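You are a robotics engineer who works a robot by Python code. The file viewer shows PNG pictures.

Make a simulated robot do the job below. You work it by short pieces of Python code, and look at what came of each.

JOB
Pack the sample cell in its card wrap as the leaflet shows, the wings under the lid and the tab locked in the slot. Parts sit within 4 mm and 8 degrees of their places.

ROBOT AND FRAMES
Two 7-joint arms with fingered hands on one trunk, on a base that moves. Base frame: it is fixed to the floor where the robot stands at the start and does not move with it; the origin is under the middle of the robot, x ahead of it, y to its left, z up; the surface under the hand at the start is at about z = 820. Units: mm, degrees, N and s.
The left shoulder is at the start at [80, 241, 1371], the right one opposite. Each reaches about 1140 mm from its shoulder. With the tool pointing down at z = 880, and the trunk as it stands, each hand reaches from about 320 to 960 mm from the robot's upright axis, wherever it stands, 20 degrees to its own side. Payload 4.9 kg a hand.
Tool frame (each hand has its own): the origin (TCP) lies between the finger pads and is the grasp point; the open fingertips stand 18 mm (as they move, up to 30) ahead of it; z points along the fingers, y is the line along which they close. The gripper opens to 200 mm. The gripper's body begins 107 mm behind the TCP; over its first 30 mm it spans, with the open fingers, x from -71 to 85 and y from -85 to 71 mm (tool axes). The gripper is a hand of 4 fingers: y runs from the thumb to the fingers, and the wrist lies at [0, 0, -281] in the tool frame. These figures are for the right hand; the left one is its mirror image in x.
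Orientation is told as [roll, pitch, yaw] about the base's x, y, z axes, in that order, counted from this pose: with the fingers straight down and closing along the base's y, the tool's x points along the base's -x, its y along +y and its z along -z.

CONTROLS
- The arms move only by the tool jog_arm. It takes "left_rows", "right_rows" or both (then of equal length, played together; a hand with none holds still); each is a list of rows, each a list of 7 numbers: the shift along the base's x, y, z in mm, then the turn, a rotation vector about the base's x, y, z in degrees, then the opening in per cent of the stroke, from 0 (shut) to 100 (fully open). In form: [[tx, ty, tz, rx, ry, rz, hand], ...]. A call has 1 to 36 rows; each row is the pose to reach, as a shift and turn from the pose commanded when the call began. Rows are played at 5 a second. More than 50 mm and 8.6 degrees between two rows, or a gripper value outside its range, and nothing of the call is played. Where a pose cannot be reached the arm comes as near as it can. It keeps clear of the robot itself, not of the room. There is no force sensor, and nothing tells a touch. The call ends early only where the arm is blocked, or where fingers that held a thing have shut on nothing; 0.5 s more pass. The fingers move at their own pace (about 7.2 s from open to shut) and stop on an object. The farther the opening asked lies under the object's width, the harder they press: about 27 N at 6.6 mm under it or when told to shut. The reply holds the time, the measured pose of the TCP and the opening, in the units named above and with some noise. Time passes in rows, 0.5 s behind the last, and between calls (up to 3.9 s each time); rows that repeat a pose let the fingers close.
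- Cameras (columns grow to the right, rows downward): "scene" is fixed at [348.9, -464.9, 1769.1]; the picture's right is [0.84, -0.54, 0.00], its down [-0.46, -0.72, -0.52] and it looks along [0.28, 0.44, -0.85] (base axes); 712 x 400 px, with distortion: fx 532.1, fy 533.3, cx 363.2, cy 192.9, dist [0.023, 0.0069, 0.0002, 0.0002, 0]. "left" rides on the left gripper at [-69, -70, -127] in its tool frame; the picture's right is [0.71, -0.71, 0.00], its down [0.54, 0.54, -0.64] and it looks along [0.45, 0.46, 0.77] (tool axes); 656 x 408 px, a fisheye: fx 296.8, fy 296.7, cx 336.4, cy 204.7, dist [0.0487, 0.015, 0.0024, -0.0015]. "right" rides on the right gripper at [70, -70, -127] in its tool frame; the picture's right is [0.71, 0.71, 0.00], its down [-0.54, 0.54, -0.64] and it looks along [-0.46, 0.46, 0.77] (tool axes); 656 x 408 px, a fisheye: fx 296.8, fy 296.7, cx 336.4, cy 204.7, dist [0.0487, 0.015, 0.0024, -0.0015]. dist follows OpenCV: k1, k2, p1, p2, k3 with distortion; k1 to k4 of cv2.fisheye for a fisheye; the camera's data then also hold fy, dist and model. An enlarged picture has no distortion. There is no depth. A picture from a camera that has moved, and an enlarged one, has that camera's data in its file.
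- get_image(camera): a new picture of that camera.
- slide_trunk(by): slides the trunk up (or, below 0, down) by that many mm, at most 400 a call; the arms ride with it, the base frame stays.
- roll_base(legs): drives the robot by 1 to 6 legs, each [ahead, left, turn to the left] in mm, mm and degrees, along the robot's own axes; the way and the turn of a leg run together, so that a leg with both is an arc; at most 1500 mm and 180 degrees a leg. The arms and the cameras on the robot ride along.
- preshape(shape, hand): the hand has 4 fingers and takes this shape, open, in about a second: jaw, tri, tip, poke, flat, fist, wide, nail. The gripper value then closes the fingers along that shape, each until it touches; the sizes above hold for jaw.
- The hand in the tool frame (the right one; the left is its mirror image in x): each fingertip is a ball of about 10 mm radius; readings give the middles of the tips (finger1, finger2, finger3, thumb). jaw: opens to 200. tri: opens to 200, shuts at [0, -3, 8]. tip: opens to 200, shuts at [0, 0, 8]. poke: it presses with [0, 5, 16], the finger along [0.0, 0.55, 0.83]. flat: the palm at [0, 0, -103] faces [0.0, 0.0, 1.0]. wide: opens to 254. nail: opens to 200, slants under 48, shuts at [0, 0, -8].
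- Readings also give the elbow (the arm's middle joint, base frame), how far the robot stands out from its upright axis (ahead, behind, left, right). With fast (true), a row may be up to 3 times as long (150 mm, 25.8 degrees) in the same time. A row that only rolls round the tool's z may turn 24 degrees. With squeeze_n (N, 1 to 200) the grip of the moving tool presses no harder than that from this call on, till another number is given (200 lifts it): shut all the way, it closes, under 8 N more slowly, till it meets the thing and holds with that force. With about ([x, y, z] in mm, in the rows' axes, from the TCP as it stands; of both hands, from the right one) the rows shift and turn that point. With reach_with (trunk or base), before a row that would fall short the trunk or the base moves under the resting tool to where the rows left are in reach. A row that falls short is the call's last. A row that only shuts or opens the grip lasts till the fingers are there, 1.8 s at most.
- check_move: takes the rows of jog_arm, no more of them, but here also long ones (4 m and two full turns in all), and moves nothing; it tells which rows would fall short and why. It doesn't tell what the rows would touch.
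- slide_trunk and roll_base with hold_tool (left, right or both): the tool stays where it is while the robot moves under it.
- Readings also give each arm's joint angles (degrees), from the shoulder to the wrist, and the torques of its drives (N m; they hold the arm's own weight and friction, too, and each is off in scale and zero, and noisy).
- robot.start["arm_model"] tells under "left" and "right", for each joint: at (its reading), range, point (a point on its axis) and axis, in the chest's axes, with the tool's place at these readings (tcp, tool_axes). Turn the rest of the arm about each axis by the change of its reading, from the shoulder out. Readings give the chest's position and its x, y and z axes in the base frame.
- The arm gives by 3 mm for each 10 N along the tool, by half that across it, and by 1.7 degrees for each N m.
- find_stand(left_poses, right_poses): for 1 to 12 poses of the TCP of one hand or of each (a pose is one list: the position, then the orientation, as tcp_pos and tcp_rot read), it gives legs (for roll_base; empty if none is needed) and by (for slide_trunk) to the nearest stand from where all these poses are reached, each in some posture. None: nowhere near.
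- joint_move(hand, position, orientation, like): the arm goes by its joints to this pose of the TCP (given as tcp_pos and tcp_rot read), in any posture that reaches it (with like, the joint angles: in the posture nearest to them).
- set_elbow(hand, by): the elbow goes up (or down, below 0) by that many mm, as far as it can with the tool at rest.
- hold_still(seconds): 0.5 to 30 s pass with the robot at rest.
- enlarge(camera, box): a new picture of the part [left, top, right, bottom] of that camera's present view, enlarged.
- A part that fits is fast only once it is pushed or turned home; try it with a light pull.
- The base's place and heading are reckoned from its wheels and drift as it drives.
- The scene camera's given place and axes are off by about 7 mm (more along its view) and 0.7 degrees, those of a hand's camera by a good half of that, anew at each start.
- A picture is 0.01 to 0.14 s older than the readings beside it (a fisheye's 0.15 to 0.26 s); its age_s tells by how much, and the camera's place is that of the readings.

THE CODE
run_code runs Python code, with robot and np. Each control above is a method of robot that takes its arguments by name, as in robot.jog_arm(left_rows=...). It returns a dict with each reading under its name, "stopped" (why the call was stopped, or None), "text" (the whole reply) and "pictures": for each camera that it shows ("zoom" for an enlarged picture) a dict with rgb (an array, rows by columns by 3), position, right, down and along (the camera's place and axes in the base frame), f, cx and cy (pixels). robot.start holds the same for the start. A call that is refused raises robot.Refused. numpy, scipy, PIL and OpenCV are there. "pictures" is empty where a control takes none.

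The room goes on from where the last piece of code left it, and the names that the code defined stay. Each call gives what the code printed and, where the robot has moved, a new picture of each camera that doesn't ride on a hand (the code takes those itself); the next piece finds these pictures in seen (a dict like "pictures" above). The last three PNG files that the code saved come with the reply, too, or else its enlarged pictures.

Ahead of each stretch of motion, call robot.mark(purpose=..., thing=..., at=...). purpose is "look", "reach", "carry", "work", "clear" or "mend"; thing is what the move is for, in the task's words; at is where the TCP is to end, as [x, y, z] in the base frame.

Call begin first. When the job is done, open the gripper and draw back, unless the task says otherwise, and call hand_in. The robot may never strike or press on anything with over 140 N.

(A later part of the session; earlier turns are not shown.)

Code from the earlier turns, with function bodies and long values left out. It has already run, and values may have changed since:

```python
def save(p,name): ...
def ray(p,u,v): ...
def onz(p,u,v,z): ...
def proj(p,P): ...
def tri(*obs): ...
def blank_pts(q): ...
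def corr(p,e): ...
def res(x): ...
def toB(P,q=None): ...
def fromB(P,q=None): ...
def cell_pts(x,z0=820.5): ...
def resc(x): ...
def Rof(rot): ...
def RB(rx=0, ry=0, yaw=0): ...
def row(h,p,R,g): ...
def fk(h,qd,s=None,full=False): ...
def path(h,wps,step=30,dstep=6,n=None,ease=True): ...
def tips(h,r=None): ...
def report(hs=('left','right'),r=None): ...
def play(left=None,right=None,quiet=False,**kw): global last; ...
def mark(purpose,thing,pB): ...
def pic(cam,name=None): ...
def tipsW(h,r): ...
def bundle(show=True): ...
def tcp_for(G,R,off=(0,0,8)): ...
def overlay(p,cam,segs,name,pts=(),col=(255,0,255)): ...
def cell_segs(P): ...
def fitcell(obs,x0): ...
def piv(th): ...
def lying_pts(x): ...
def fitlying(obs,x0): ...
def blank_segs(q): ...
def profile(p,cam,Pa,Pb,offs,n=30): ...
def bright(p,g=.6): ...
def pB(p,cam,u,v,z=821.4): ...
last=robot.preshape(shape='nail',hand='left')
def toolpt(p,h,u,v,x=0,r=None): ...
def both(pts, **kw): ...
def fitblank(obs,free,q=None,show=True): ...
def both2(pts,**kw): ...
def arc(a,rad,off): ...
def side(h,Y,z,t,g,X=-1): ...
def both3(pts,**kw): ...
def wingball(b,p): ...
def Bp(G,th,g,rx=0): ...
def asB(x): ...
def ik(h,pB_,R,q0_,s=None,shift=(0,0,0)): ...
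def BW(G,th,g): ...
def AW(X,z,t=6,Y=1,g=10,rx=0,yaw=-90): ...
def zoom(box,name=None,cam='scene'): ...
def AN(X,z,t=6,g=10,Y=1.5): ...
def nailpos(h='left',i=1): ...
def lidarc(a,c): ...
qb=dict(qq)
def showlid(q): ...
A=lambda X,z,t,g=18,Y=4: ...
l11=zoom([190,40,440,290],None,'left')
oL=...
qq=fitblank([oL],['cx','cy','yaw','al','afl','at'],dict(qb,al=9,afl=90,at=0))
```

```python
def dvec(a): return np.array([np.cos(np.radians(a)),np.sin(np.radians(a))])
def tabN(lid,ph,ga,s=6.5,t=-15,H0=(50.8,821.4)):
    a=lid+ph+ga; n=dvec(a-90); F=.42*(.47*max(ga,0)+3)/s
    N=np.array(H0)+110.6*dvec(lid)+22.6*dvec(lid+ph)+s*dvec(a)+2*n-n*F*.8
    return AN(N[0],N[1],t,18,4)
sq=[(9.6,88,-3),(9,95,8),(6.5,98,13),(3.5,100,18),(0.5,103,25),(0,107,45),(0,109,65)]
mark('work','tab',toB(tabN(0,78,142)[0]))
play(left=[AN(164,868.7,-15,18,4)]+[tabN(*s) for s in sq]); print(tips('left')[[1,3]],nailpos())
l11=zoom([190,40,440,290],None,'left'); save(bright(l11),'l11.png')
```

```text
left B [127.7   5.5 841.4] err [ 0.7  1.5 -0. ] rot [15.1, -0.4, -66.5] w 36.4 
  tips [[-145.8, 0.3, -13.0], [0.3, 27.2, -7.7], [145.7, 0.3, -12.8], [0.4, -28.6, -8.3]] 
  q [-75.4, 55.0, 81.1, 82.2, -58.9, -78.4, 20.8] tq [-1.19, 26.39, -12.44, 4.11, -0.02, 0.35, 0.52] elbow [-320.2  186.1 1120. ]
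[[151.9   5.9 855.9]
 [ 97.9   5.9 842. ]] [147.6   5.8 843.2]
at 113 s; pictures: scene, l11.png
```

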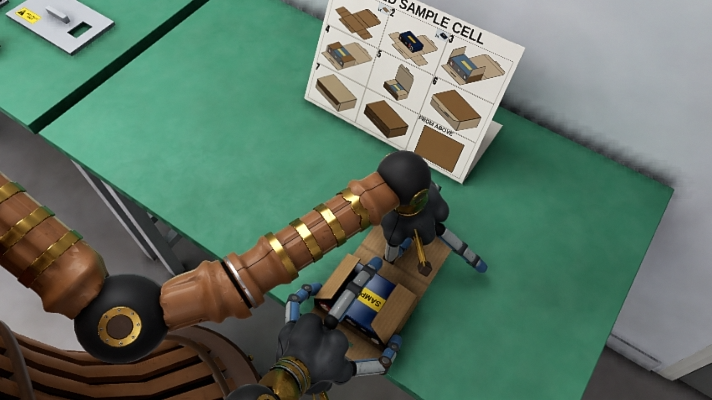

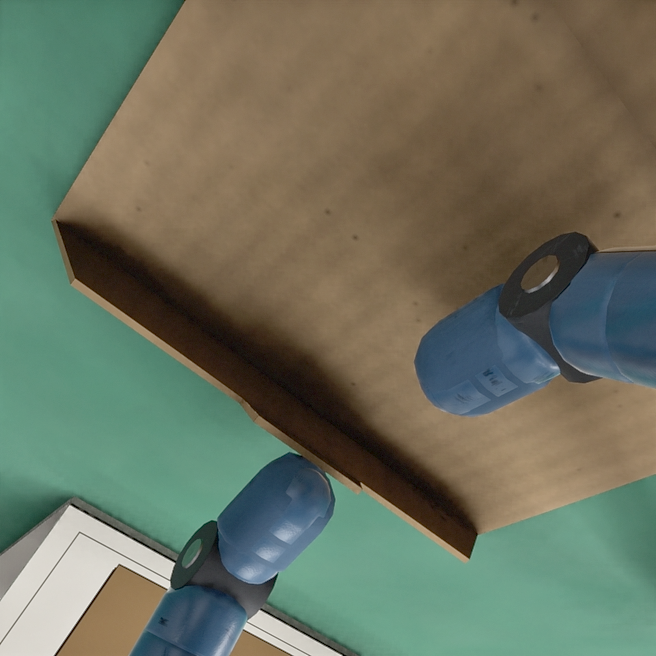

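```python
oL=('left',l11,dict(ttR=(259,416),ttL=(361,486),tbL=(361,481),tbR=(247,399),flapL=(471,556),flapR=(76,278),lidR=(58,221),lidL=(477,535)),1.5)
qq=fitblank([oL],['cx','cy','yaw','afl','at'],dict(qb,al=0,afl=120,at=10)); showlid(qq)
P=blank_pts(qq); cr=toB((P['flapL']+P['flapR'])/2)[[0,2]]; a=qq['afl']+qq['at']; v=nailpos()[[0,2]]-cr; print('along',v@dvec(a),'normal',v@dvec(a-90))
```

```text
{'afl': 122.8, 'at': 9.1} centre [-47.4   1.5] yaw 0.6 res [ 1.3  0.3  2.4  2.8  1.3  1.1  0.1  0.3  2.   4.2 -0.8 -1.6 -6.9 -0.7
 -0.3  2.6]
{'bk': array([ 51.8,   2.6, 821.4]), 'lid': array([162.3,   3.8, 821.4]), 'flap': array([150.1,   3.6, 840.4]), 'tt': array([144.1,   3.6, 847.1])}
along 3.7542990997903196 normal 0.016898795784605843
at 113 s; pictures: none, as the robot has not moved
```

```python
play(left=[AN(145,844.3,-15,18,4),AN(143.8,846,-15,18,4),AN(143.5,846.6,-15,18,4)]); print(tips('left')[[1,3]],nailpos())
l11=zoom([190,40,440,290],None,'left'); save(bright(l11),'l11.png')
```

```text
left B [123.5   4.7 845.3] err [0.6 0.7 1. ] rot [15.0, -0.4, -66.5] w 36.1 
  tips [[-145.8, 0.3, -13.0], [0.1, 27.0, -7.5], [145.7, 0.3, -12.8], [0.4, -28.6, -8.3]] 
  q [-76.1, 55.5, 81.8, 82.7, -59.4, -78.3, 20.6] tq [-1.16, 26.34, -13.76, 4.88, -0.25, 0.26, 0.54] elbow [-329.1  185.1 1121.1]
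[[147.6   4.9 859.5]
 [ 93.7   5.1 845.9]] [143.3   4.8 846.9]
at 114 s; pictures: scene, l11.png
```

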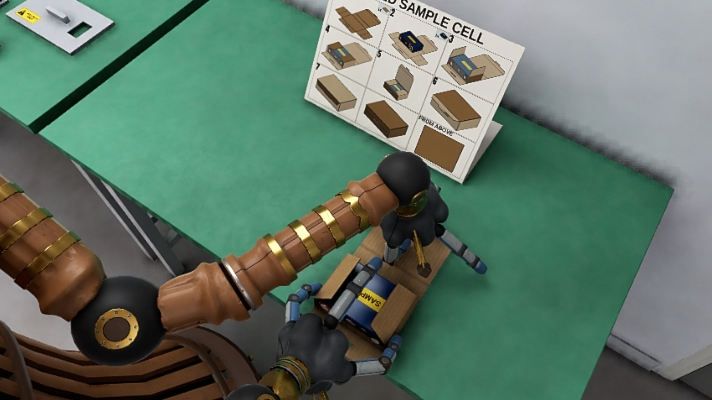

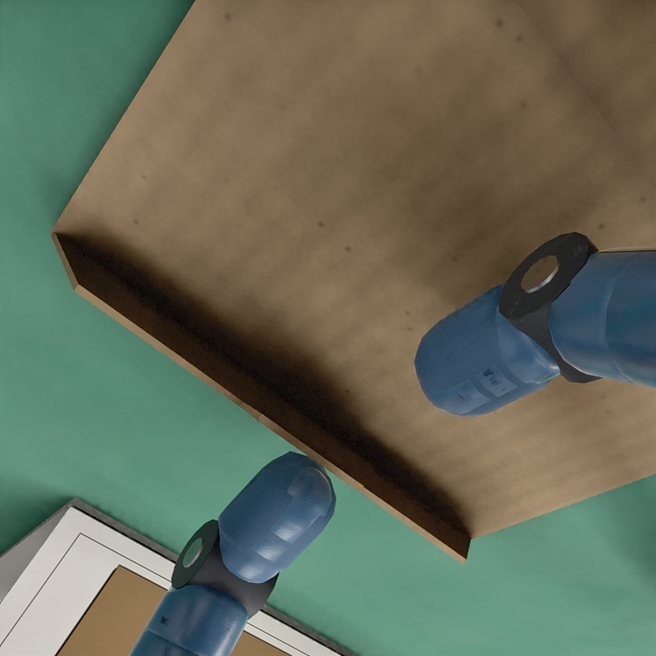

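```python
l12=zoom([260,150,380,250],None,'left')
oL=('left',l11,dict(ttR=(262,413),flapL=(467,558),flapR=(80,286),lidR=(57,233),lidL=(468,538)),1.5)
for fr in(['cx','cy','yaw','afl','at'],['cx','cy','yaw','al','afl','at']):
    qq=fitblank([oL],fr,dict(qb,al=0,afl=120,at=10)); showlid(qq)
    P=blank_pts(qq); cr=toB((P['flapL']+P['flapR'])/2)[[0,2]]; a=qq['al']+qq['afl']+qq['at']; v=nailpos()[[0,2]]-cr; print('along',v@dvec(a),'normal',v@dvec(a-90))
overlay(bright(l12),'left',[(fromB(nailpos()+[0,-6,0]),fromB(nailpos()+[0,6,0]))],'l12.png',[tipsW('left',last)[1]])
s13=zoom([410,205,490,265],'s13.png'); print(pB(s13,'scene',400,190))
```

```text
{'afl': 123.6, 'at': 18.8} centre [-46.6   3.1] yaw 0.9 res [ 0.6  0.5 -0.5  0.9  0.8 -0.2 -1.9 -0.   0.8 -0.2]
{'bk': array([ 52.6,   4.7, 821.4]), 'lid': array([163.1,   6.4, 821.4]), 'flap': array([150.6,   6.2, 840.3]), 'tt': array([143.5,   6.1, 845.7])}
along 9.8218574322672 normal 0.782794097734947
{'al': -0.3, 'afl': 123.5, 'at': 19.1} centre [-46.2   2.9] yaw 1.0 res [ 0.4  0.3 -0.9  0.3  1.   0.  -1.3  0.1  0.8 -0.9]
{'bk': array([ 52.9,   4.6, 821.4]), 'lid': array([163.5,   6.5, 820.9]), 'flap': array([151.1,   6.3, 839.8]), 'tt': array([144. ,   6.2, 845.2])}
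along 10.50811131153887 normal 0.8168077614963994
[176.7 -63.9 821.4]
at 114 s; pictures: l12.png, s13.png
```

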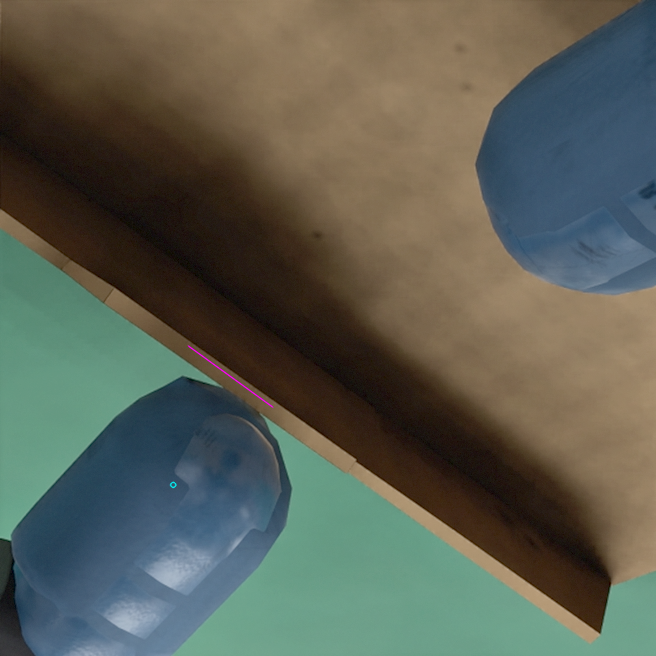

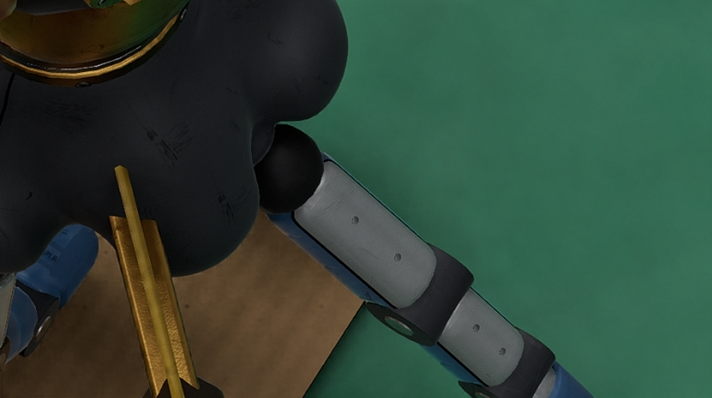

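```python
def Nrel(ph,ga,s=7.5): a=ph+ga; return 22.6*dvec(ph)+s*dvec(a)+2*dvec(a-90)
N0=np.array([143.5,846.6])-Nrel(123.6,19)
pts=[N0+Nrel(*s)+e for s,e in(((123,35),(0,-.3)),((122,50),(.3,-.7)),((116,70),(.8,-1.2)),((105,90),(1.2,-1.6)))]; print(pts)
play(left=[AN(*p,-15,18,4) for p in pts]); print(tips('left')[[1,3]],nailpos())
l11=zoom([190,40,440,290],None,'left'); save(bright(l11),'l11.png')
```

```text
[array([142.2, 844.9]), array([141.9, 843.1]), array([144. , 841.9]), array([148.3, 841.9])]
left B [128.1   4.8 841. ] err [0.4 0.8 1.5] rot [15.1, -0.4, -66.5] w 36.6 
  tips [[-145.8, 0.3, -13.0], [0.4, 26.4, -9.1], [145.7, 0.3, -12.8], [0.4, -28.6, -8.3]] 
  q [-75.4, 55.3, 81.6, 81.9, -59.3, -77.9, 20.7] tq [-0.46, 24.95, -11.96, 5.46, -0.4, 0.59, 0.49] elbow [-323.5  184.7 1122.2]
[[151.2   5.3 856.7]
 [ 98.3   5.1 841.6]] [146.9   5.2 844. ]
at 116 s; pictures: scene, l11.png
```

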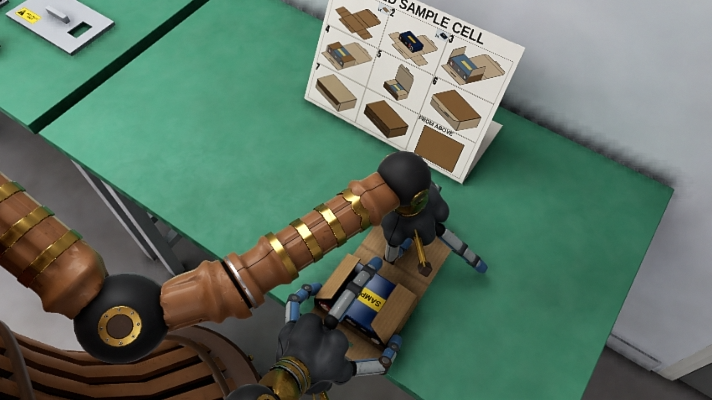

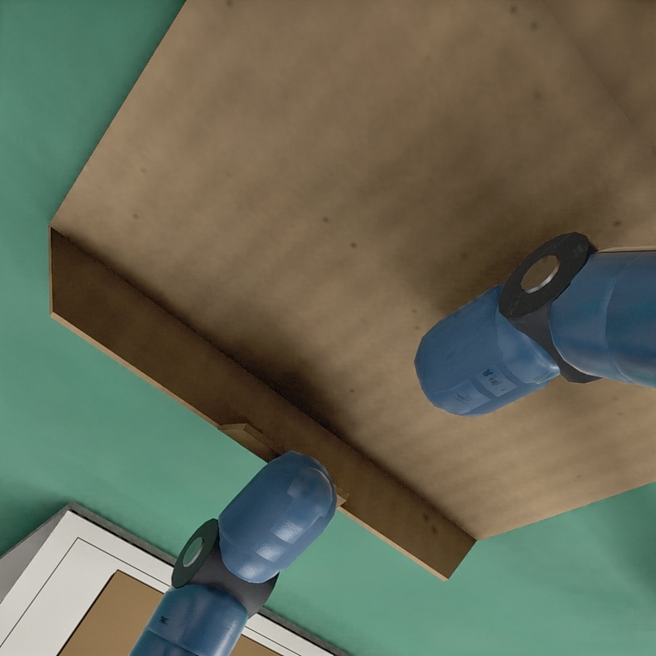

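```python
l12=zoom([260,160,360,250],None,'left')
oL=('left',l11,dict(ttR=(246,423),ttL=(350,495),flapL=(450,575),flapR=(54,310),lidR=(53,228),lidL=(478,540)),1.5)
qq=fitblank([oL],['cx','cy','yaw','afl','at'],dict(qb,al=0,afl=100,at=80)); showlid(qq)
P=blank_pts(qq); cr=toB((P['flapL']+P['flapR'])/2)[[0,2]]; a=qq['al']+qq['afl']+qq['at']; v=nailpos()[[0,2]]-cr; print('along',v@dvec(a),'normal',v@dvec(a-90))
overlay(bright(l12),'left',[(fromB(nailpos()+[0,-6,0]),fromB(nailpos()+[0,6,0]))]+blank_segs(qq),'l12.png',[tipsW('left',last)[1]])
```

```text
{'afl': 99.6, 'at': 73.1} centre [-48.9   1.4] yaw 0.7 res [ 3.   1.2  2.   1.   2.   6.4 -2.6  0.2 -5.3 -2.4 -0.   2.9]
{'bk': array([ 50.2,   2.5, 821.4]), 'lid': array([160.8,   3.7, 821.4]), 'flap': array([157. ,   3.7, 843.7]), 'tt': array([148.2,   3.6, 844.9])}
along 10.101591111333649 normal -1.038714495044721
at 117 s; pictures: l12.png
```

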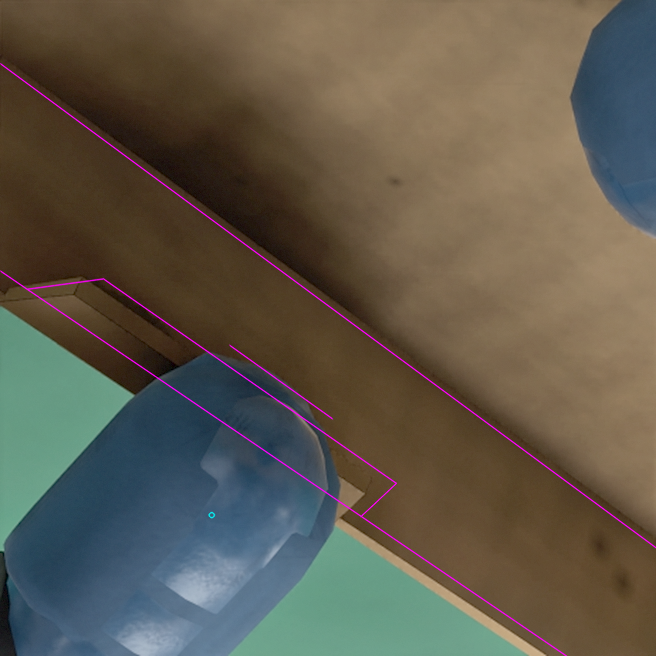

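```python
play(left=[AN(*p,18,4) for p in((148.5,839.8,-16),(149.5,838,-18),(151.5,836.8,-19))]); print(tips('left')[[1,3]],nailpos())
l11=zoom([190,40,440,290],None,'left'); save(bright(l11),'l11.png'); l12=zoom([250,160,360,260],None,'left'); save(bright(l12),'l12.png')
```

```text
left B [130.8   4.5 834.5] err [-0.3  0.5  1.4] rot [18.8, -0.3, -66.7] w 36.9 
  tips [[-145.8, 0.3, -13.0], [-0.4, 28.2, -8.2], [145.7, 0.3, -12.8], [0.4, -28.6, -8.3]] 
  q [-77.1, 53.3, 81.2, 82.6, -59.2, -75.0, 22.4] tq [-0.25, 22.31, -10.43, 5.47, -0.62, 0.66, 0.41] elbow [-332.6  195.8 1109.5]
[[154.9   4.2 851.4]
 [101.1   5.  833.1]] [151.4   4.1 838.4]
at 118 s; pictures: scene, l11.png, l12.png
```

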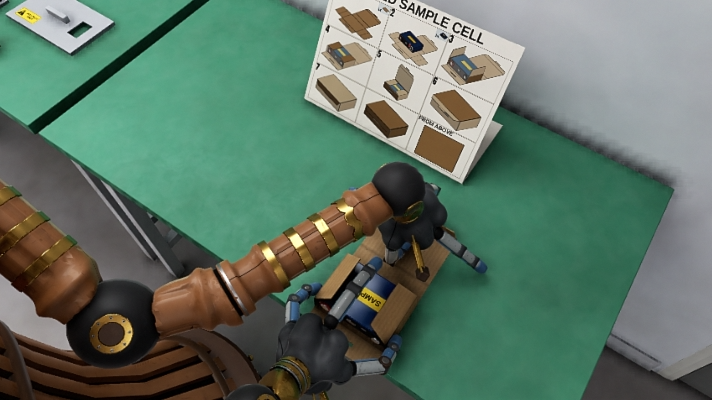

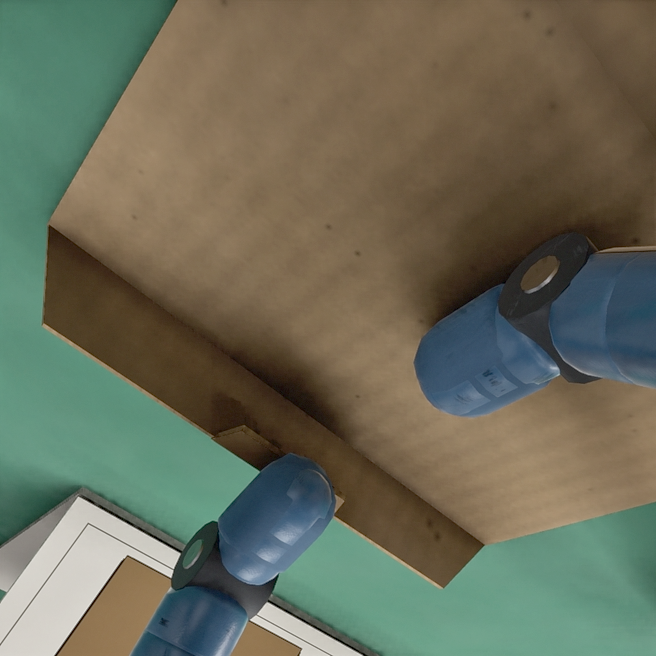

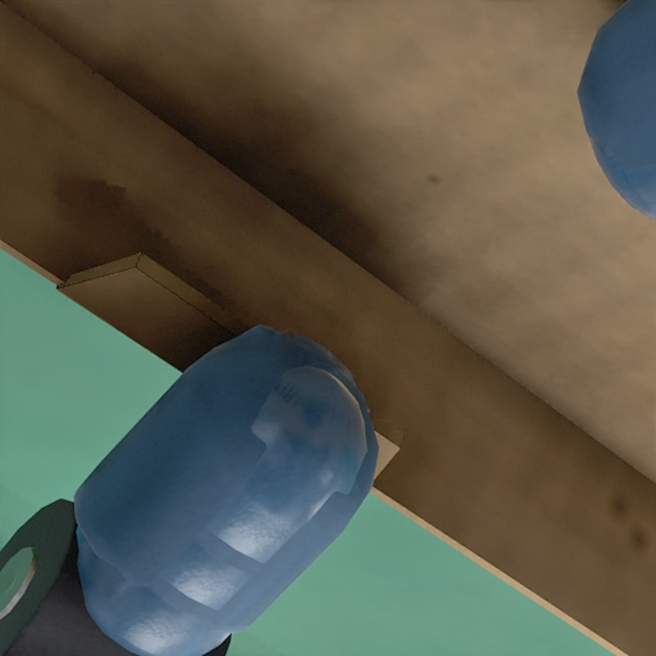

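```python
oL=('left',l11,dict(ttR=(244,425),flapL=(444,587),flapR=(45,322),lidR=(50,226),lidL=(485,544)),1.5)
qq=fitblank([oL,('left',l12,dict(ttR=(142,253),ttL=(404,435)),2)],['cx','cy','yaw','afl','at'],dict(qb,al=0,afl=95,at=110)); showlid(qq)
play(left=[AN(151.7,835.8,-20,15,4),AN(152.3,834.6,-20.5,13,4),AN(153,834,-21,12,4)]); print(tips('left')[[1,3]],nailpos())
l11=zoom([190,40,440,290],None,'left'); save(bright(l11),'l11.png'); l12=zoom([250,160,360,260],None,'left'); save(bright(l12),'l12.png')
```

```text
{'afl': 87.0, 'at': 112.8} centre [-47.2   1.1] yaw 0.8 res [ 0.8  0.4  0.4  3.5 -2.5  1.6 -2.4 -2.3 -0.1  1.5  1.3  0.7  0.2 -0.4]
{'bk': array([ 51.9,   2.5, 821.4]), 'lid': array([162.5,   4.1, 821.4]), 'flap': array([163.7,   4.1, 844. ]), 'tt': array([155.3,   4. , 841. ])}
clock: 119.5
left_tcp_pos: [708.6, -90.4, 835.5]
left_tcp_rot: [20.8, -0.3, -66.7]
left_width: 26.8
left_shape: nail
left_fingertips: [[-145.8, 0.3, -13.0], [-1.2, 29.6, -4.3], [142.2, -0.3, -8.6], [0.2, -22.0, -8.1]]
left_joint angles: [-77.2, 52.6, 80.7, 82.5, -59.2, -73.3, 23.2]
left_joint torques: [-1.45, 23.92, -11.47, 4.51, -0.07, 0.06, 0.46]
left_elbow: [199.3, -98.7, 1102.6]
right_tcp_pos: [500.6, -182.2, 856.4]
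right_tcp_rot: [0.0, -55.2, 23.6]
right_width: 160.2
right_shape: nail
right_fingertips: [[115.8, -0.9, 5.5], [-0.8, 83.2, 9.4], [-116.1, 0.0, 5.5], [-0.7, -83.5, 9.0]]
right_joint angles: [94.0, 60.7, -145.2, 134.5, -18.0, -43.1, -26.7]
right_joint torques: [0.54, 11.83, 7.99, 11.34, -1.42, 0.28, -0.13]
right_elbow: [78.3, -616.3, 1122.1]
left joints allow a turn about the tool's z of: [220.0, -150.0]
trunk travel left (down, up): [-389.0, 451.0]
robot x, y, heading: [0.2, 1.1, -0.2]
stands out: [778.0, 300.0, 339.0, 703.0]
chest position: [3.4, -3.9, 1371.0]
chest axes: [[1.0, 0.0002, -0.0025], [-0.0002, 1.0, 0.0028], [0.0025, -0.0028, 1.0]]
stopped in row 3 (left hand): the held thing left the tool; the commanded pose is now the measured one
STOPPED stopped in row 3 (left hand): the held thing left the tool; the commanded pose is now the measured one
left B [138.7   4.1 835.5] err [0. 0. 0.] rot [20.8, -0.3, -66.7] w 26.8 
  tips [[-145.8, 0.3, -13.0], [-1.2, 29.6, -4.3], [142.2, -0.3, -8.6], [0.2, -22.0, -8.1]] 
  q [-77.2, 52.6, 80.7, 82.5, -59.2, -73.3, 23.2] tq [-1.45, 23.92, -11.47, 4.51, -0.07, 0.06, 0.46] elbow [-331.8  199.3 1102.6]
[[164.8   2.9 850. ]
 [115.3   4.3 835.3]] [161.8   2.8 837. ]
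at 120 s; pictures: scene, l11.png, l12.png
```

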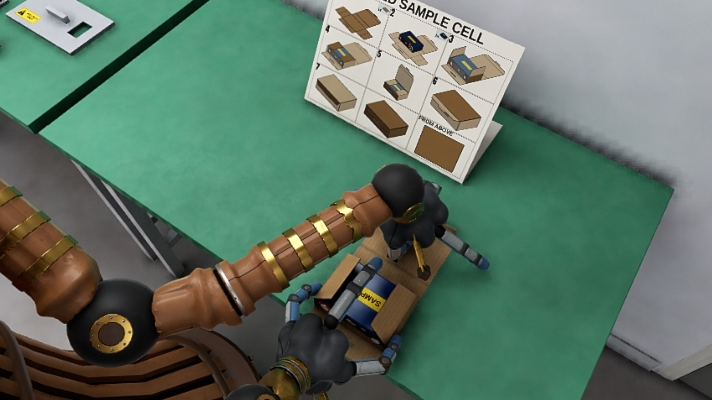

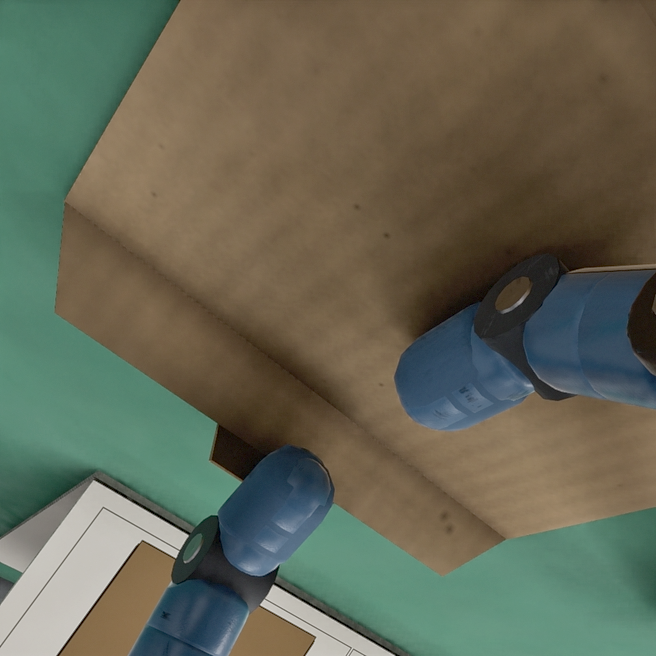

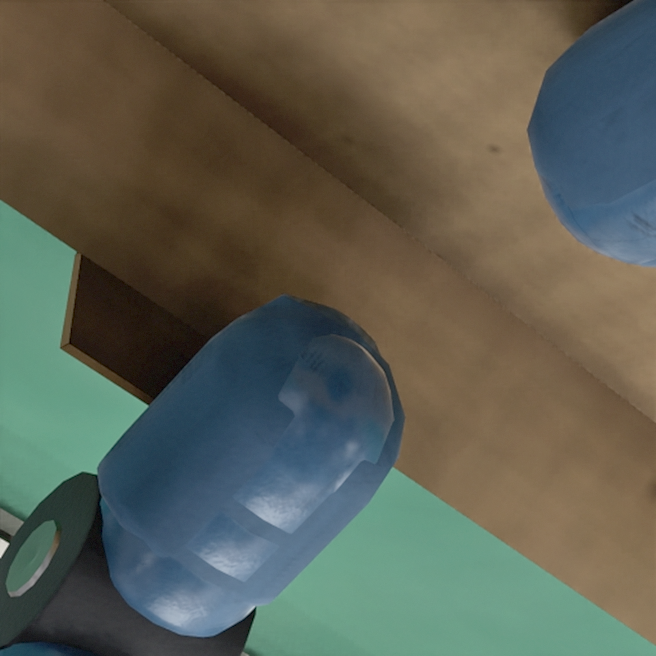

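```python
mark('mend','lid flap',toB(A(184,872,-15)[0]))
play(left=[A(161,856,-20,13),A(156,868,-18,15),A(156,882,-16,18),A(167,889,-15),A(179,885,-15),A(185,872,-15)]); print(tips('left')[[1,3]],nailpos())
l11=zoom([190,20,460,290],None,'left'); save(bright(l11),'l11.png'); r13=zoom([200,110,330,220],None,'right'); save(bright(r13),'r13.png')
```

```text
left B [160.5   5.4 854.1] err [ 0.5  1.4 -2.9] rot [15.2, -0.2, -66.3] w 36.1 
  tips [[-145.8, 0.3, -13.0], [-0.3, 27.9, -7.9], [144.6, -0.6, -12.8], [-0.3, -27.6, -8.7]] 
  q [-71.0, 56.6, 79.4, 79.3, -59.9, -78.3, 19.8] tq [-1.89, 27.39, -14.57, 4.42, 0.0, 0.39, 0.57] elbow [-296.7  178.1 1131.9]
[[185.4   5.2 869. ]
 [131.6   5.  855.3]] [181.1   5.2 856.4]
at 122 s; pictures: scene, l11.png, r13.png
```

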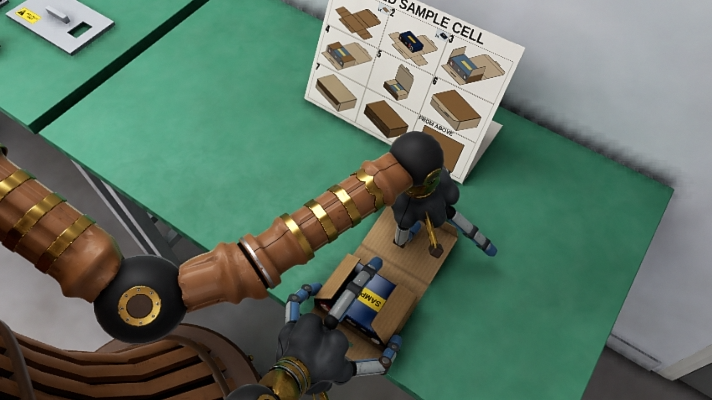

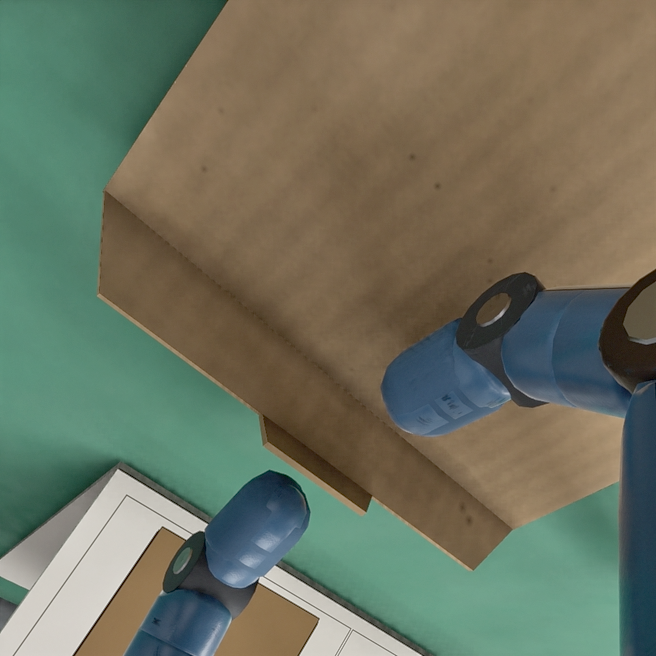

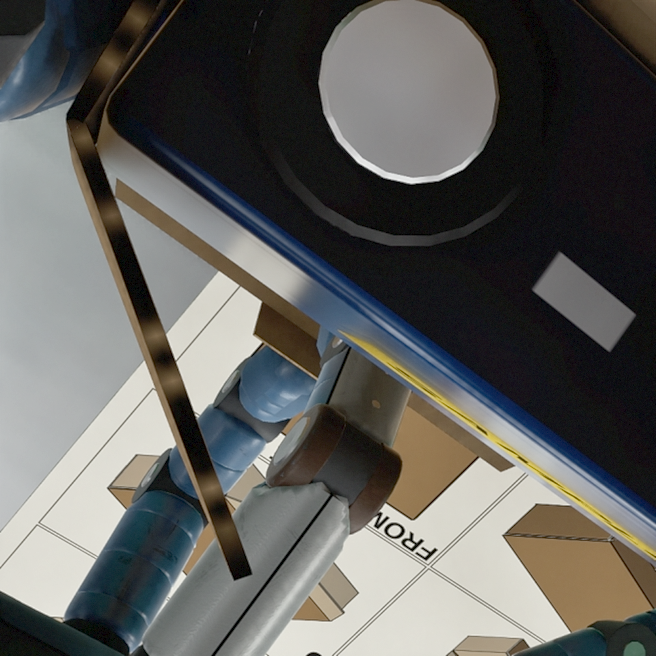

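```python
oL=('left',l11,dict(ttR=(268,442),ttL=(367,511),tbL=(371,496),tbR=(264,412),flapL=(473,569),flapR=(100,293),lidR=(106,190),lidL=(513,529)),1.5)
qq=fitblank([oL],['cx','cy','yaw','al','afl','at'],dict(qb,al=9,afl=70,at=50)); showlid(qq)
```

```text
{'al': 8.0, 'afl': 69.7, 'at': 30.4} centre [-46.3   2.3] yaw 1.0 res [ 0.5 -0.5 -0.9  0.1  0.5 -0.9 -0.2  1.7  0.5  1.   0.1  0.1 -0.1 -0.4
 -0.4 -1.1]
{'bk': array([ 52.8,   4. , 821.4]), 'lid': array([162.3,   5.8, 836.8]), 'flap': array([167.1,   5.9, 858.9]), 'tt': array([164.4,   5.9, 867.3])}
at 122 s; pictures: none, as the robot has not moved
```

```python
def tabC(lid,ph,ga,e,t=-15):
    N=np.array([51.7,821.4])+110.6*dvec(lid)+Nrel(lid+ph,ga)+e; return AN(N[0],N[1],t,18,4.5)
mark('work','tab',toB(tabC(0,76,122,(-2.5,-6))[0]))
play(left=[AN(177,864,-15,18,4.5),AN(171,866.5,-15,18,4.5)]+[tabC(*s) for s in((8,70,30,(0,0)),(7,76,34,(0,0)),(4,80,37,(-.3,-.5)),(0.5,85,41,(-.5,-1)),(0,96,50,(-1,-1.2)),(0,104,60,(-1.3,-2.2)),(0,101,74,(-1.5,-3.8)))]); print(tips('left')[[1,3]],nailpos())
l11=zoom([190,40,440,290],None,'left'); save(bright(l11),'l11.png'); l12=zoom([250,160,360,260],None,'left'); save(bright(l12),'l12.png')
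```

```text
left B [128.5   5.1 838.8] err [-0.1  0.6 -1.3] rot [15.3, -0.2, -66.3] w 35.7 
  tips [[-145.8, 0.3, -13.0], [0.5, 27.5, -8.0], [144.6, -0.6, -12.8], [-0.3, -27.6, -8.7]] 
  q [-75.2, 54.4, 80.8, 81.6, -58.6, -78.1, 21.5] tq [0.07, 25.44, -11.75, 4.09, 0.11, 0.35, 0.49] elbow [-321.5  189.5 1115.2]
[[152.9   5.8 853.8]
 [ 99.6   4.7 839.9]] [148.6   5.7 841.1]
at 124 s; pictures: scene, l11.png, l12.png
```

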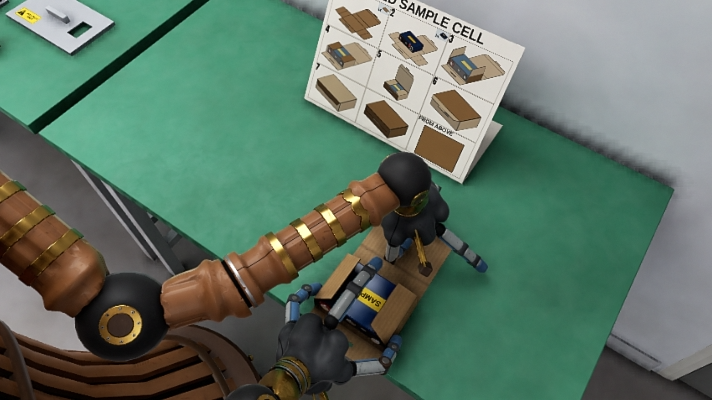

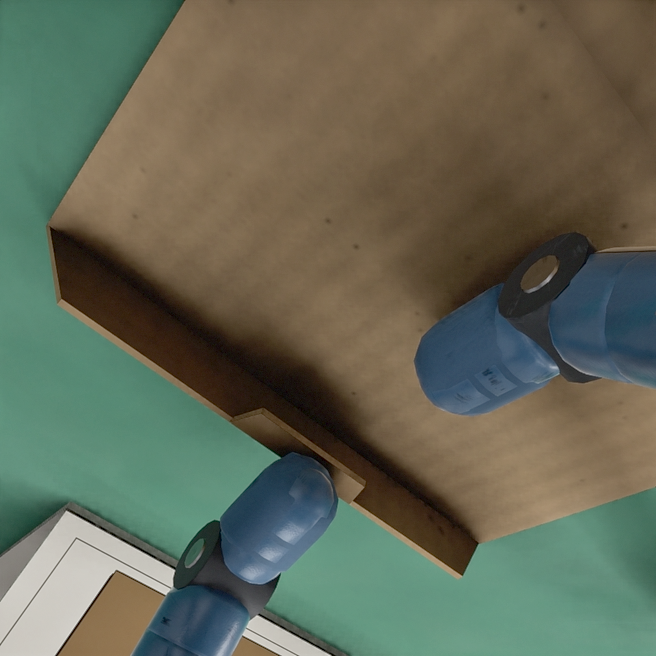

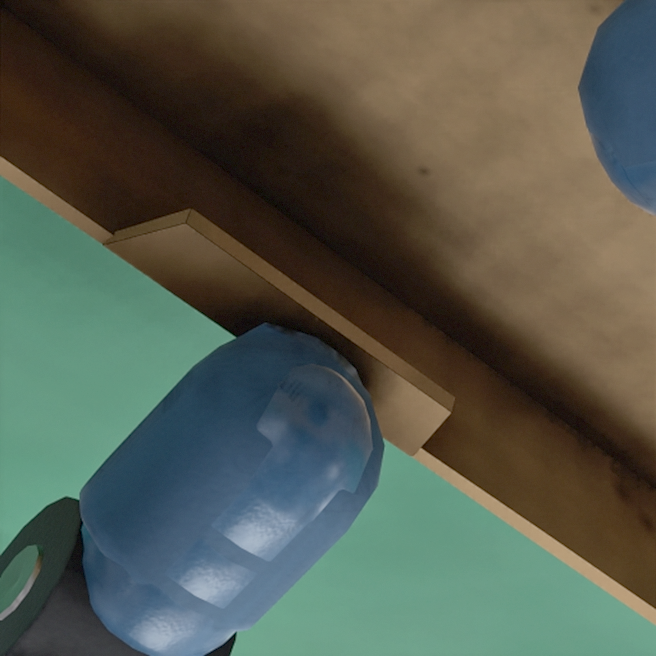

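```python
play(left=[AN(*p,18,4.5) for p in((149.3,840.5,-16),(150.8,838.8,-17),(153,837.5,-18),(155,837,-18))]); print(tips('left')[[1,3]],nailpos())
l11=zoom([190,40,440,290],None,'left'); save(bright(l11),'l11.png'); l12=zoom([250,160,360,260],None,'left'); save(bright(l12),'l12.png')
```

```text
left B [133.4   4.6 834.8] err [-1.2  0.1  1.2] rot [18.2, -0.2, -66.4] w 36.2 
  tips [[-145.8, 0.3, -13.0], [0.4, 23.8, -10.1], [144.6, -0.6, -12.8], [-0.3, -27.6, -8.7]] 
  q [-76.3, 53.5, 80.8, 81.8, -59.1, -75.3, 22.6] tq [0.32, 19.73, -10.13, 2.73, 0.34, 0.12, 0.47] elbow [-327.1  192.4 1111. ]
[[152.8   5.1 851.8]
 [104.5   4.3 834.4]] [149.2   5.1 838.9]
at 126 s; pictures: scene, l11.png, l12.png
```

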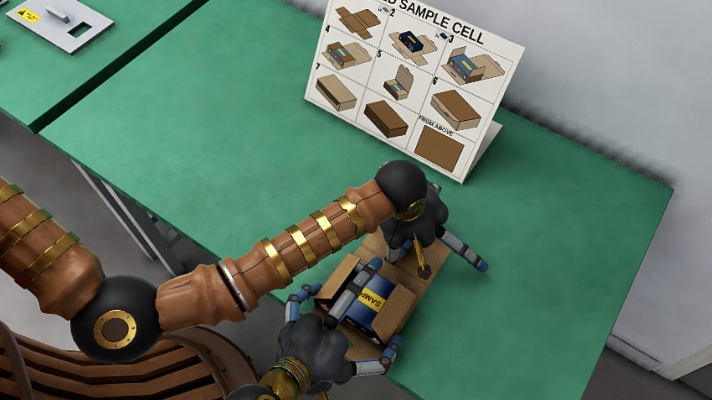

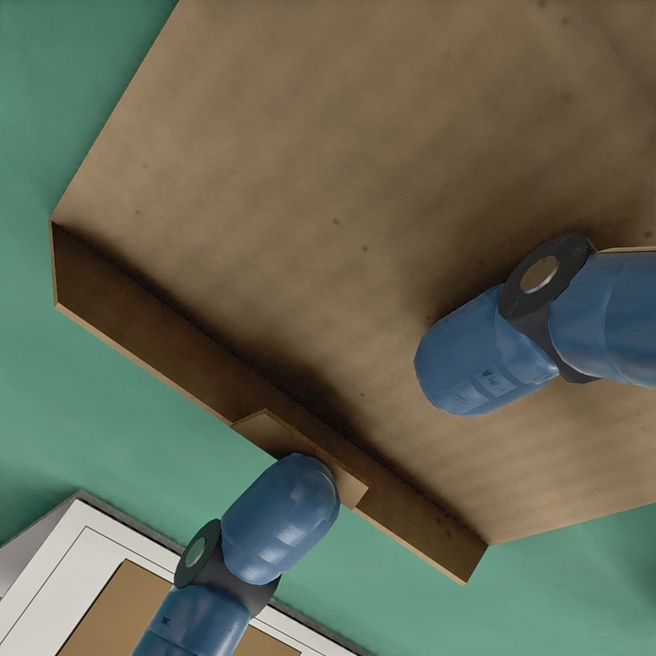

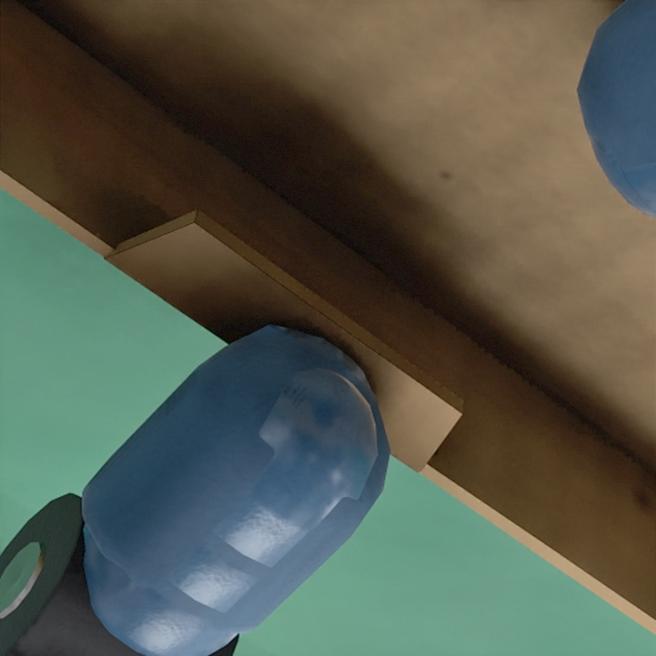

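```python
play(left=[AN(*p,18,4.5) for p in((156.5,837.8,-18),(158,838.5,-18))]); print(tips('left')[[1,3]],nailpos())
l11=zoom([190,40,440,290],None,'left'); save(bright(l11),'l11.png'); l12=zoom([250,160,360,260],None,'left'); save(bright(l12),'l12.png')
```

```text
left B [136.7   4.8 834.6] err [-0.8  0.3 -0.5] rot [18.2, -0.2, -66.4] w 45.4 
  tips [[-145.8, 0.3, -13.0], [0.1, 32.0, -4.5], [144.6, -0.6, -12.8], [-0.3, -27.6, -8.7]] 
  q [-75.8, 53.8, 80.9, 81.5, -59.4, -75.2, 22.4] tq [-0.72, 24.89, -10.36, 3.91, -0.19, 0.38, 0.55] elbow [-326.4  193.  1113.1]
[[165.7   5.  848.9]
 [107.8   4.5 834.2]] [162.1   5.  836. ]
at 126 s; pictures: scene, l11.png, l12.png
```

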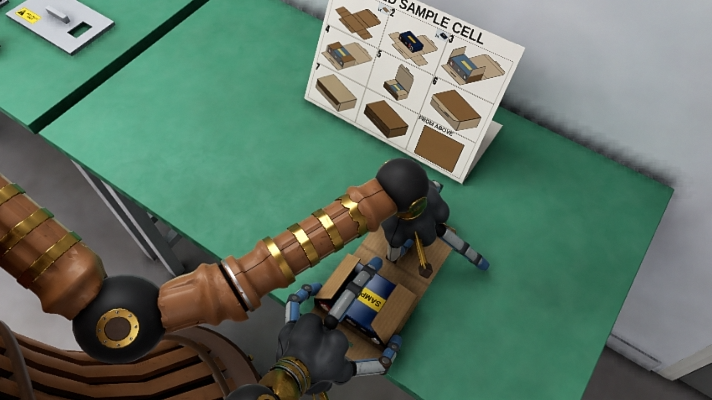

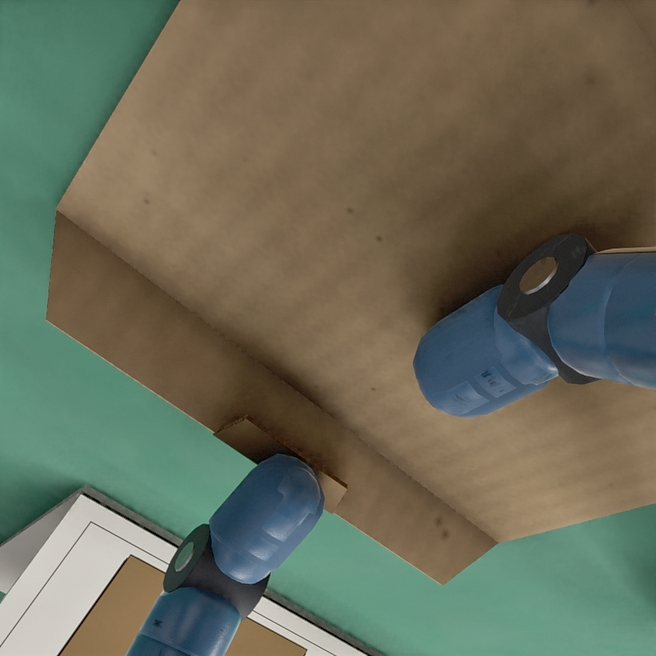

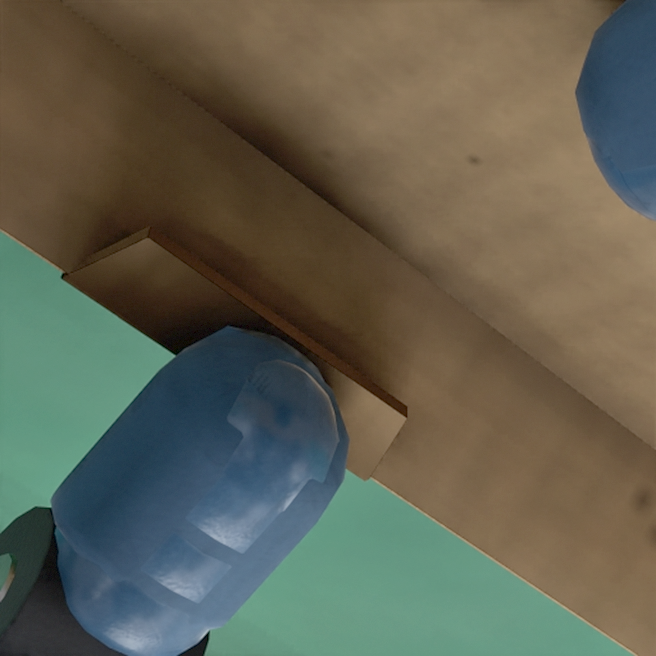

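```python
mark('reach','lid flap',toB(A(186,872,-15)[0]))
play(left=[AN(160,842,-18,18,4.5),AN(161,849,-17,18,4.5),AN(161,859,-16,18,4.5),AN(163,868,-15,18,4.5),A(178,882,-15),A(185,877,-15),A(187,871,-15)]); print(tips('left')[[1,3]],nailpos())
l11=zoom([190,20,460,290],None,'left'); save(bright(l11),'l11.png'); r13=zoom([200,110,330,220],None,'right'); save(bright(r13),'r13.png')
```

```text
clock: 127.2
left_tcp_pos: [709.0, -88.5, 840.7]
left_tcp_rot: [17.5, -0.3, -66.5]
left_width: 35.3
left_shape: nail
left_fingertips: [[-145.8, 0.3, -13.0], [0.1, 27.5, -7.8], [144.2, -0.1, -12.1], [0.1, -27.4, -7.4]]
left_joint angles: [-75.3, 54.4, 80.6, 81.9, -59.3, -76.1, 21.6]
left_joint torques: [-0.51, 25.77, -12.77, 5.01, -0.5, 0.66, 0.41]
left_elbow: [212.8, -102.5, 1116.6]
right_tcp_pos: [500.7, -182.3, 856.5]
right_tcp_rot: [0.1, -55.2, 23.3]
right_width: 160.1
right_shape: nail
right_fingertips: [[115.8, -0.9, 5.5], [-0.8, 83.2, 9.4], [-116.1, 0.0, 5.5], [-0.7, -83.5, 9.0]]
right_joint angles: [94.0, 60.7, -145.2, 134.7, -17.9, -43.2, -26.7]
right_joint torques: [0.46, 12.84, 7.92, 11.01, -1.32, 0.1, -0.18]
right_elbow: [78.2, -615.7, 1121.4]
left joints allow a turn about the tool's z of: [210.0, -150.0]
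trunk travel left (down, up): [-389.0, 451.0]
robot x, y, heading: [0.1, 1.1, -0.2]
stands out: [783.0, 300.0, 340.0, 704.0]
chest position: [3.4, -4.1, 1370.9]
chest axes: [[1.0, 0.0, -0.0026], [0.0, 1.0, 0.0028], [0.0026, -0.0028, 1.0]]
stopped in row 2 (left hand): the held thing left the tool; the commanded pose is now the measured one
STOPPED stopped in row 2 (left hand): the held thing left the tool; the commanded pose is now the measured one
left B [139.8   5.7 840.7] err [0. 0. 0.] rot [17.5, -0.3, -66.5] w 35.3 
  tips [[-145.8, 0.3, -13.0], [0.1, 27.5, -7.8], [144.2, -0.1, -12.1], [0.1, -27.4, -7.4]] 
  q [-75.3, 54.4, 80.6, 81.9, -59.3, -76.1, 21.6] tq [-0.51, 25.77, -12.77, 5.01, -0.5, 0.66, 0.41] elbow [-320.9  190.4 1116.6]
[[163.7   5.9 856.4]
 [111.5   5.7 839.5]] [159.9   5.8 843.6]
at 127 s; pictures: scene, l11.png, r13.png
```

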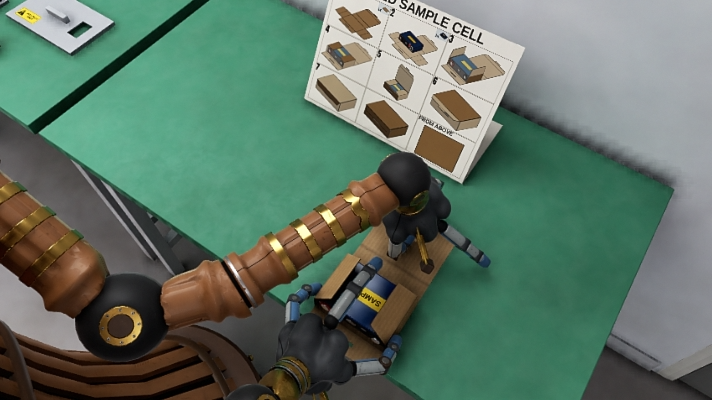

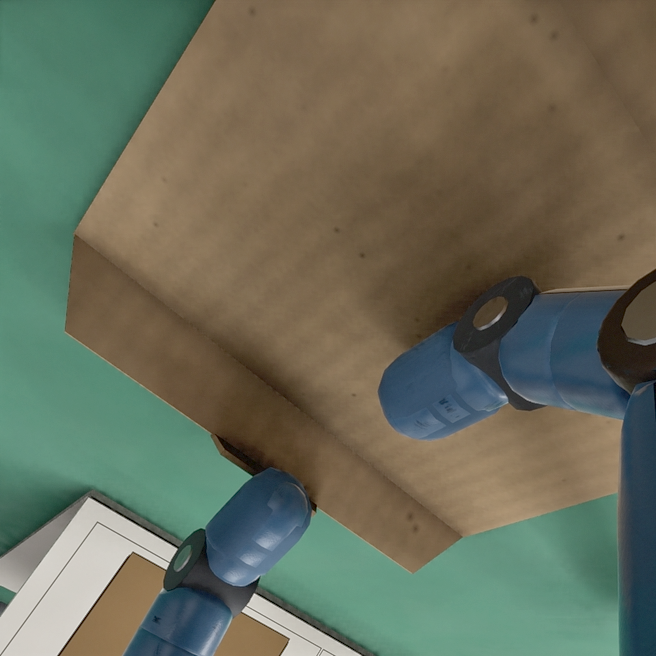

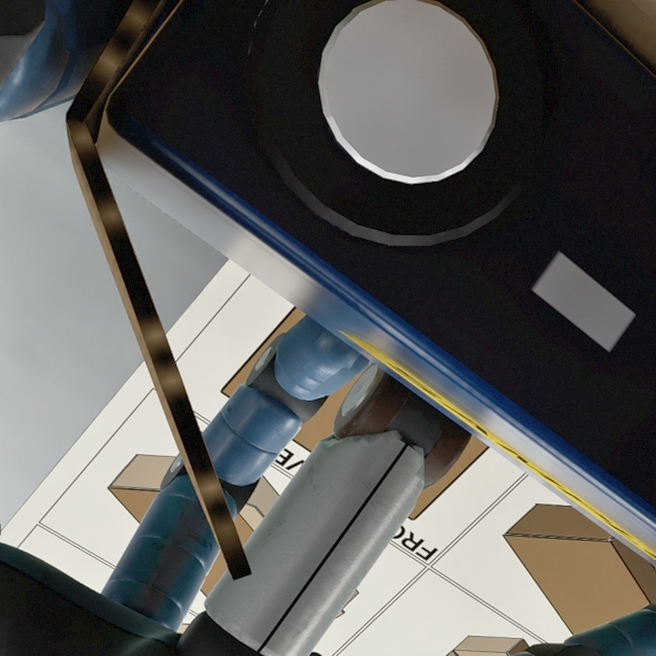

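```python
play(left=[AN(160,850,-17,18,4.5),AN(159.5,859,-16,18,4.5),AN(161,868,-15,18,4.5),A(177,883,-15),A(186,878,-15),A(189,871,-15)]); print(tips('left')[[1,3]],nailpos())
l11=zoom([190,20,460,290],None,'left'); save(bright(l11),'l11.png'); r13=zoom([200,110,330,220],None,'right'); save(bright(r13),'r13.png')
```

```text
left B [164.6   4.2 857.6] err [0.6 0.2 1.6] rot [15.0, 0.0, -66.4] w 36.6 
  tips [[-145.8, 0.3, -13.0], [0.1, 27.5, -7.8], [144.2, -0.1, -12.1], [0.1, -27.4, -7.4]] 
  q [-70.1, 56.8, 78.5, 78.4, -60.2, -78.8, 20.1] tq [-1.9, 27.92, -12.77, 5.34, -0.33, 0.6, 0.43] elbow [-289.6  174.6 1133.3]
[[189.1   4.3 872.3]
 [136.2   4.2 857.7]] [184.8   4.3 859.6]
at 129 s; pictures: scene, l11.png, r13.png
```

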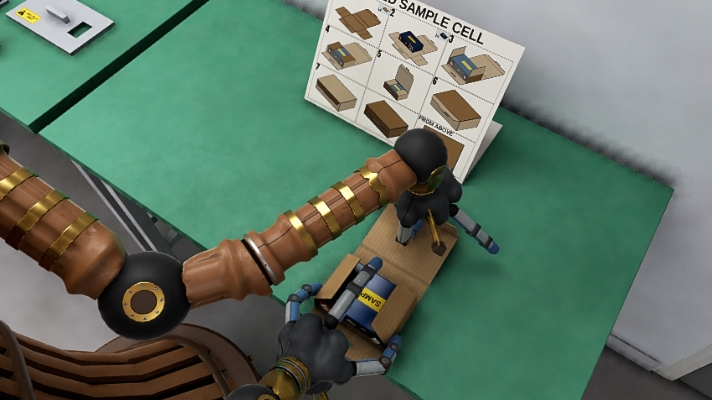

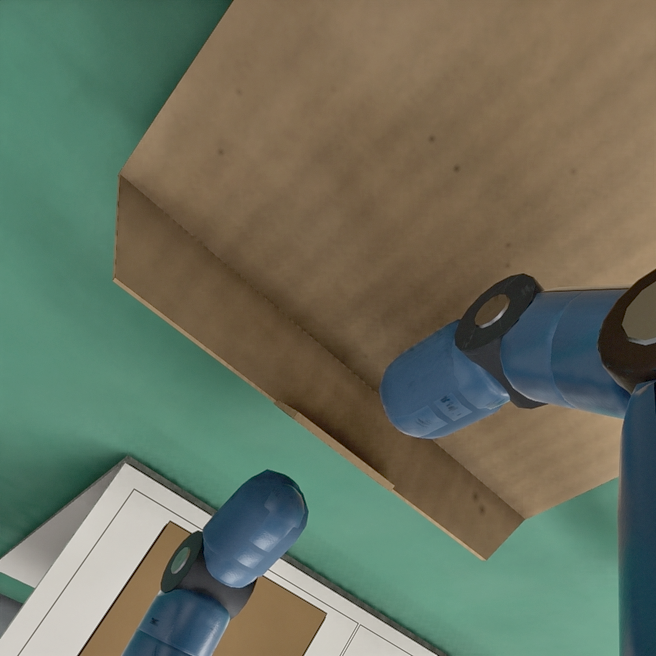

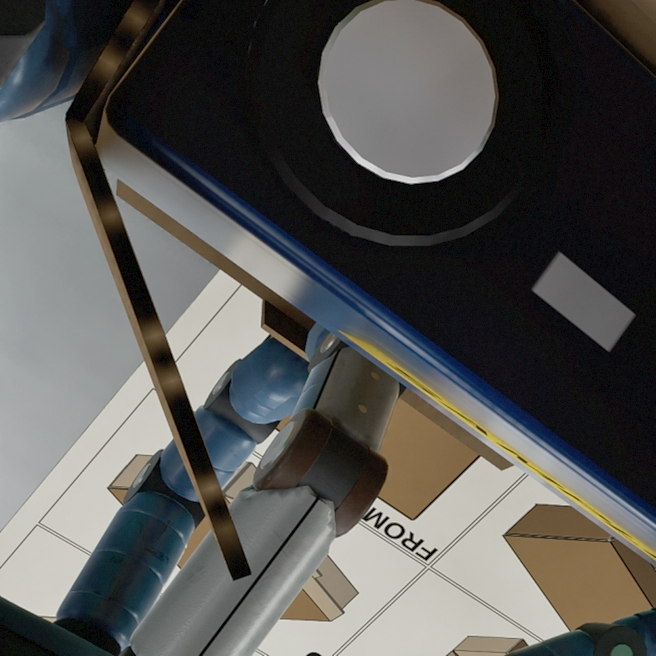

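```python
oL=('left',l11,dict(ttR=(298,411),ttL=(394,485),flapL=(487,558),flapR=(116,277),lidR=(121,175),lidL=(524,519)),1.5)
qq=fitblank([oL],['cx','cy','yaw','al','afl','at'],dict(qb,al=9,afl=70,at=60)); showlid(qq)
```

```text
{'al': 7.4, 'afl': 71.0, 'at': 63.4} centre [-46.7   0.2] yaw 1.0 res [ 0.4  0.5  0.  -0.2 -0.   0.9  0.3  0.4 -0.4 -0.4 -0.3 -1.5]
{'bk': array([ 52.5,   1.9, 821.4]), 'lid': array([162.1,   3.8, 835.6]), 'flap': array([166.7,   3.8, 857.8]), 'tt': array([159.7,   3.7, 863.3])}
at 129 s; pictures: none, as the robot has not moved
```

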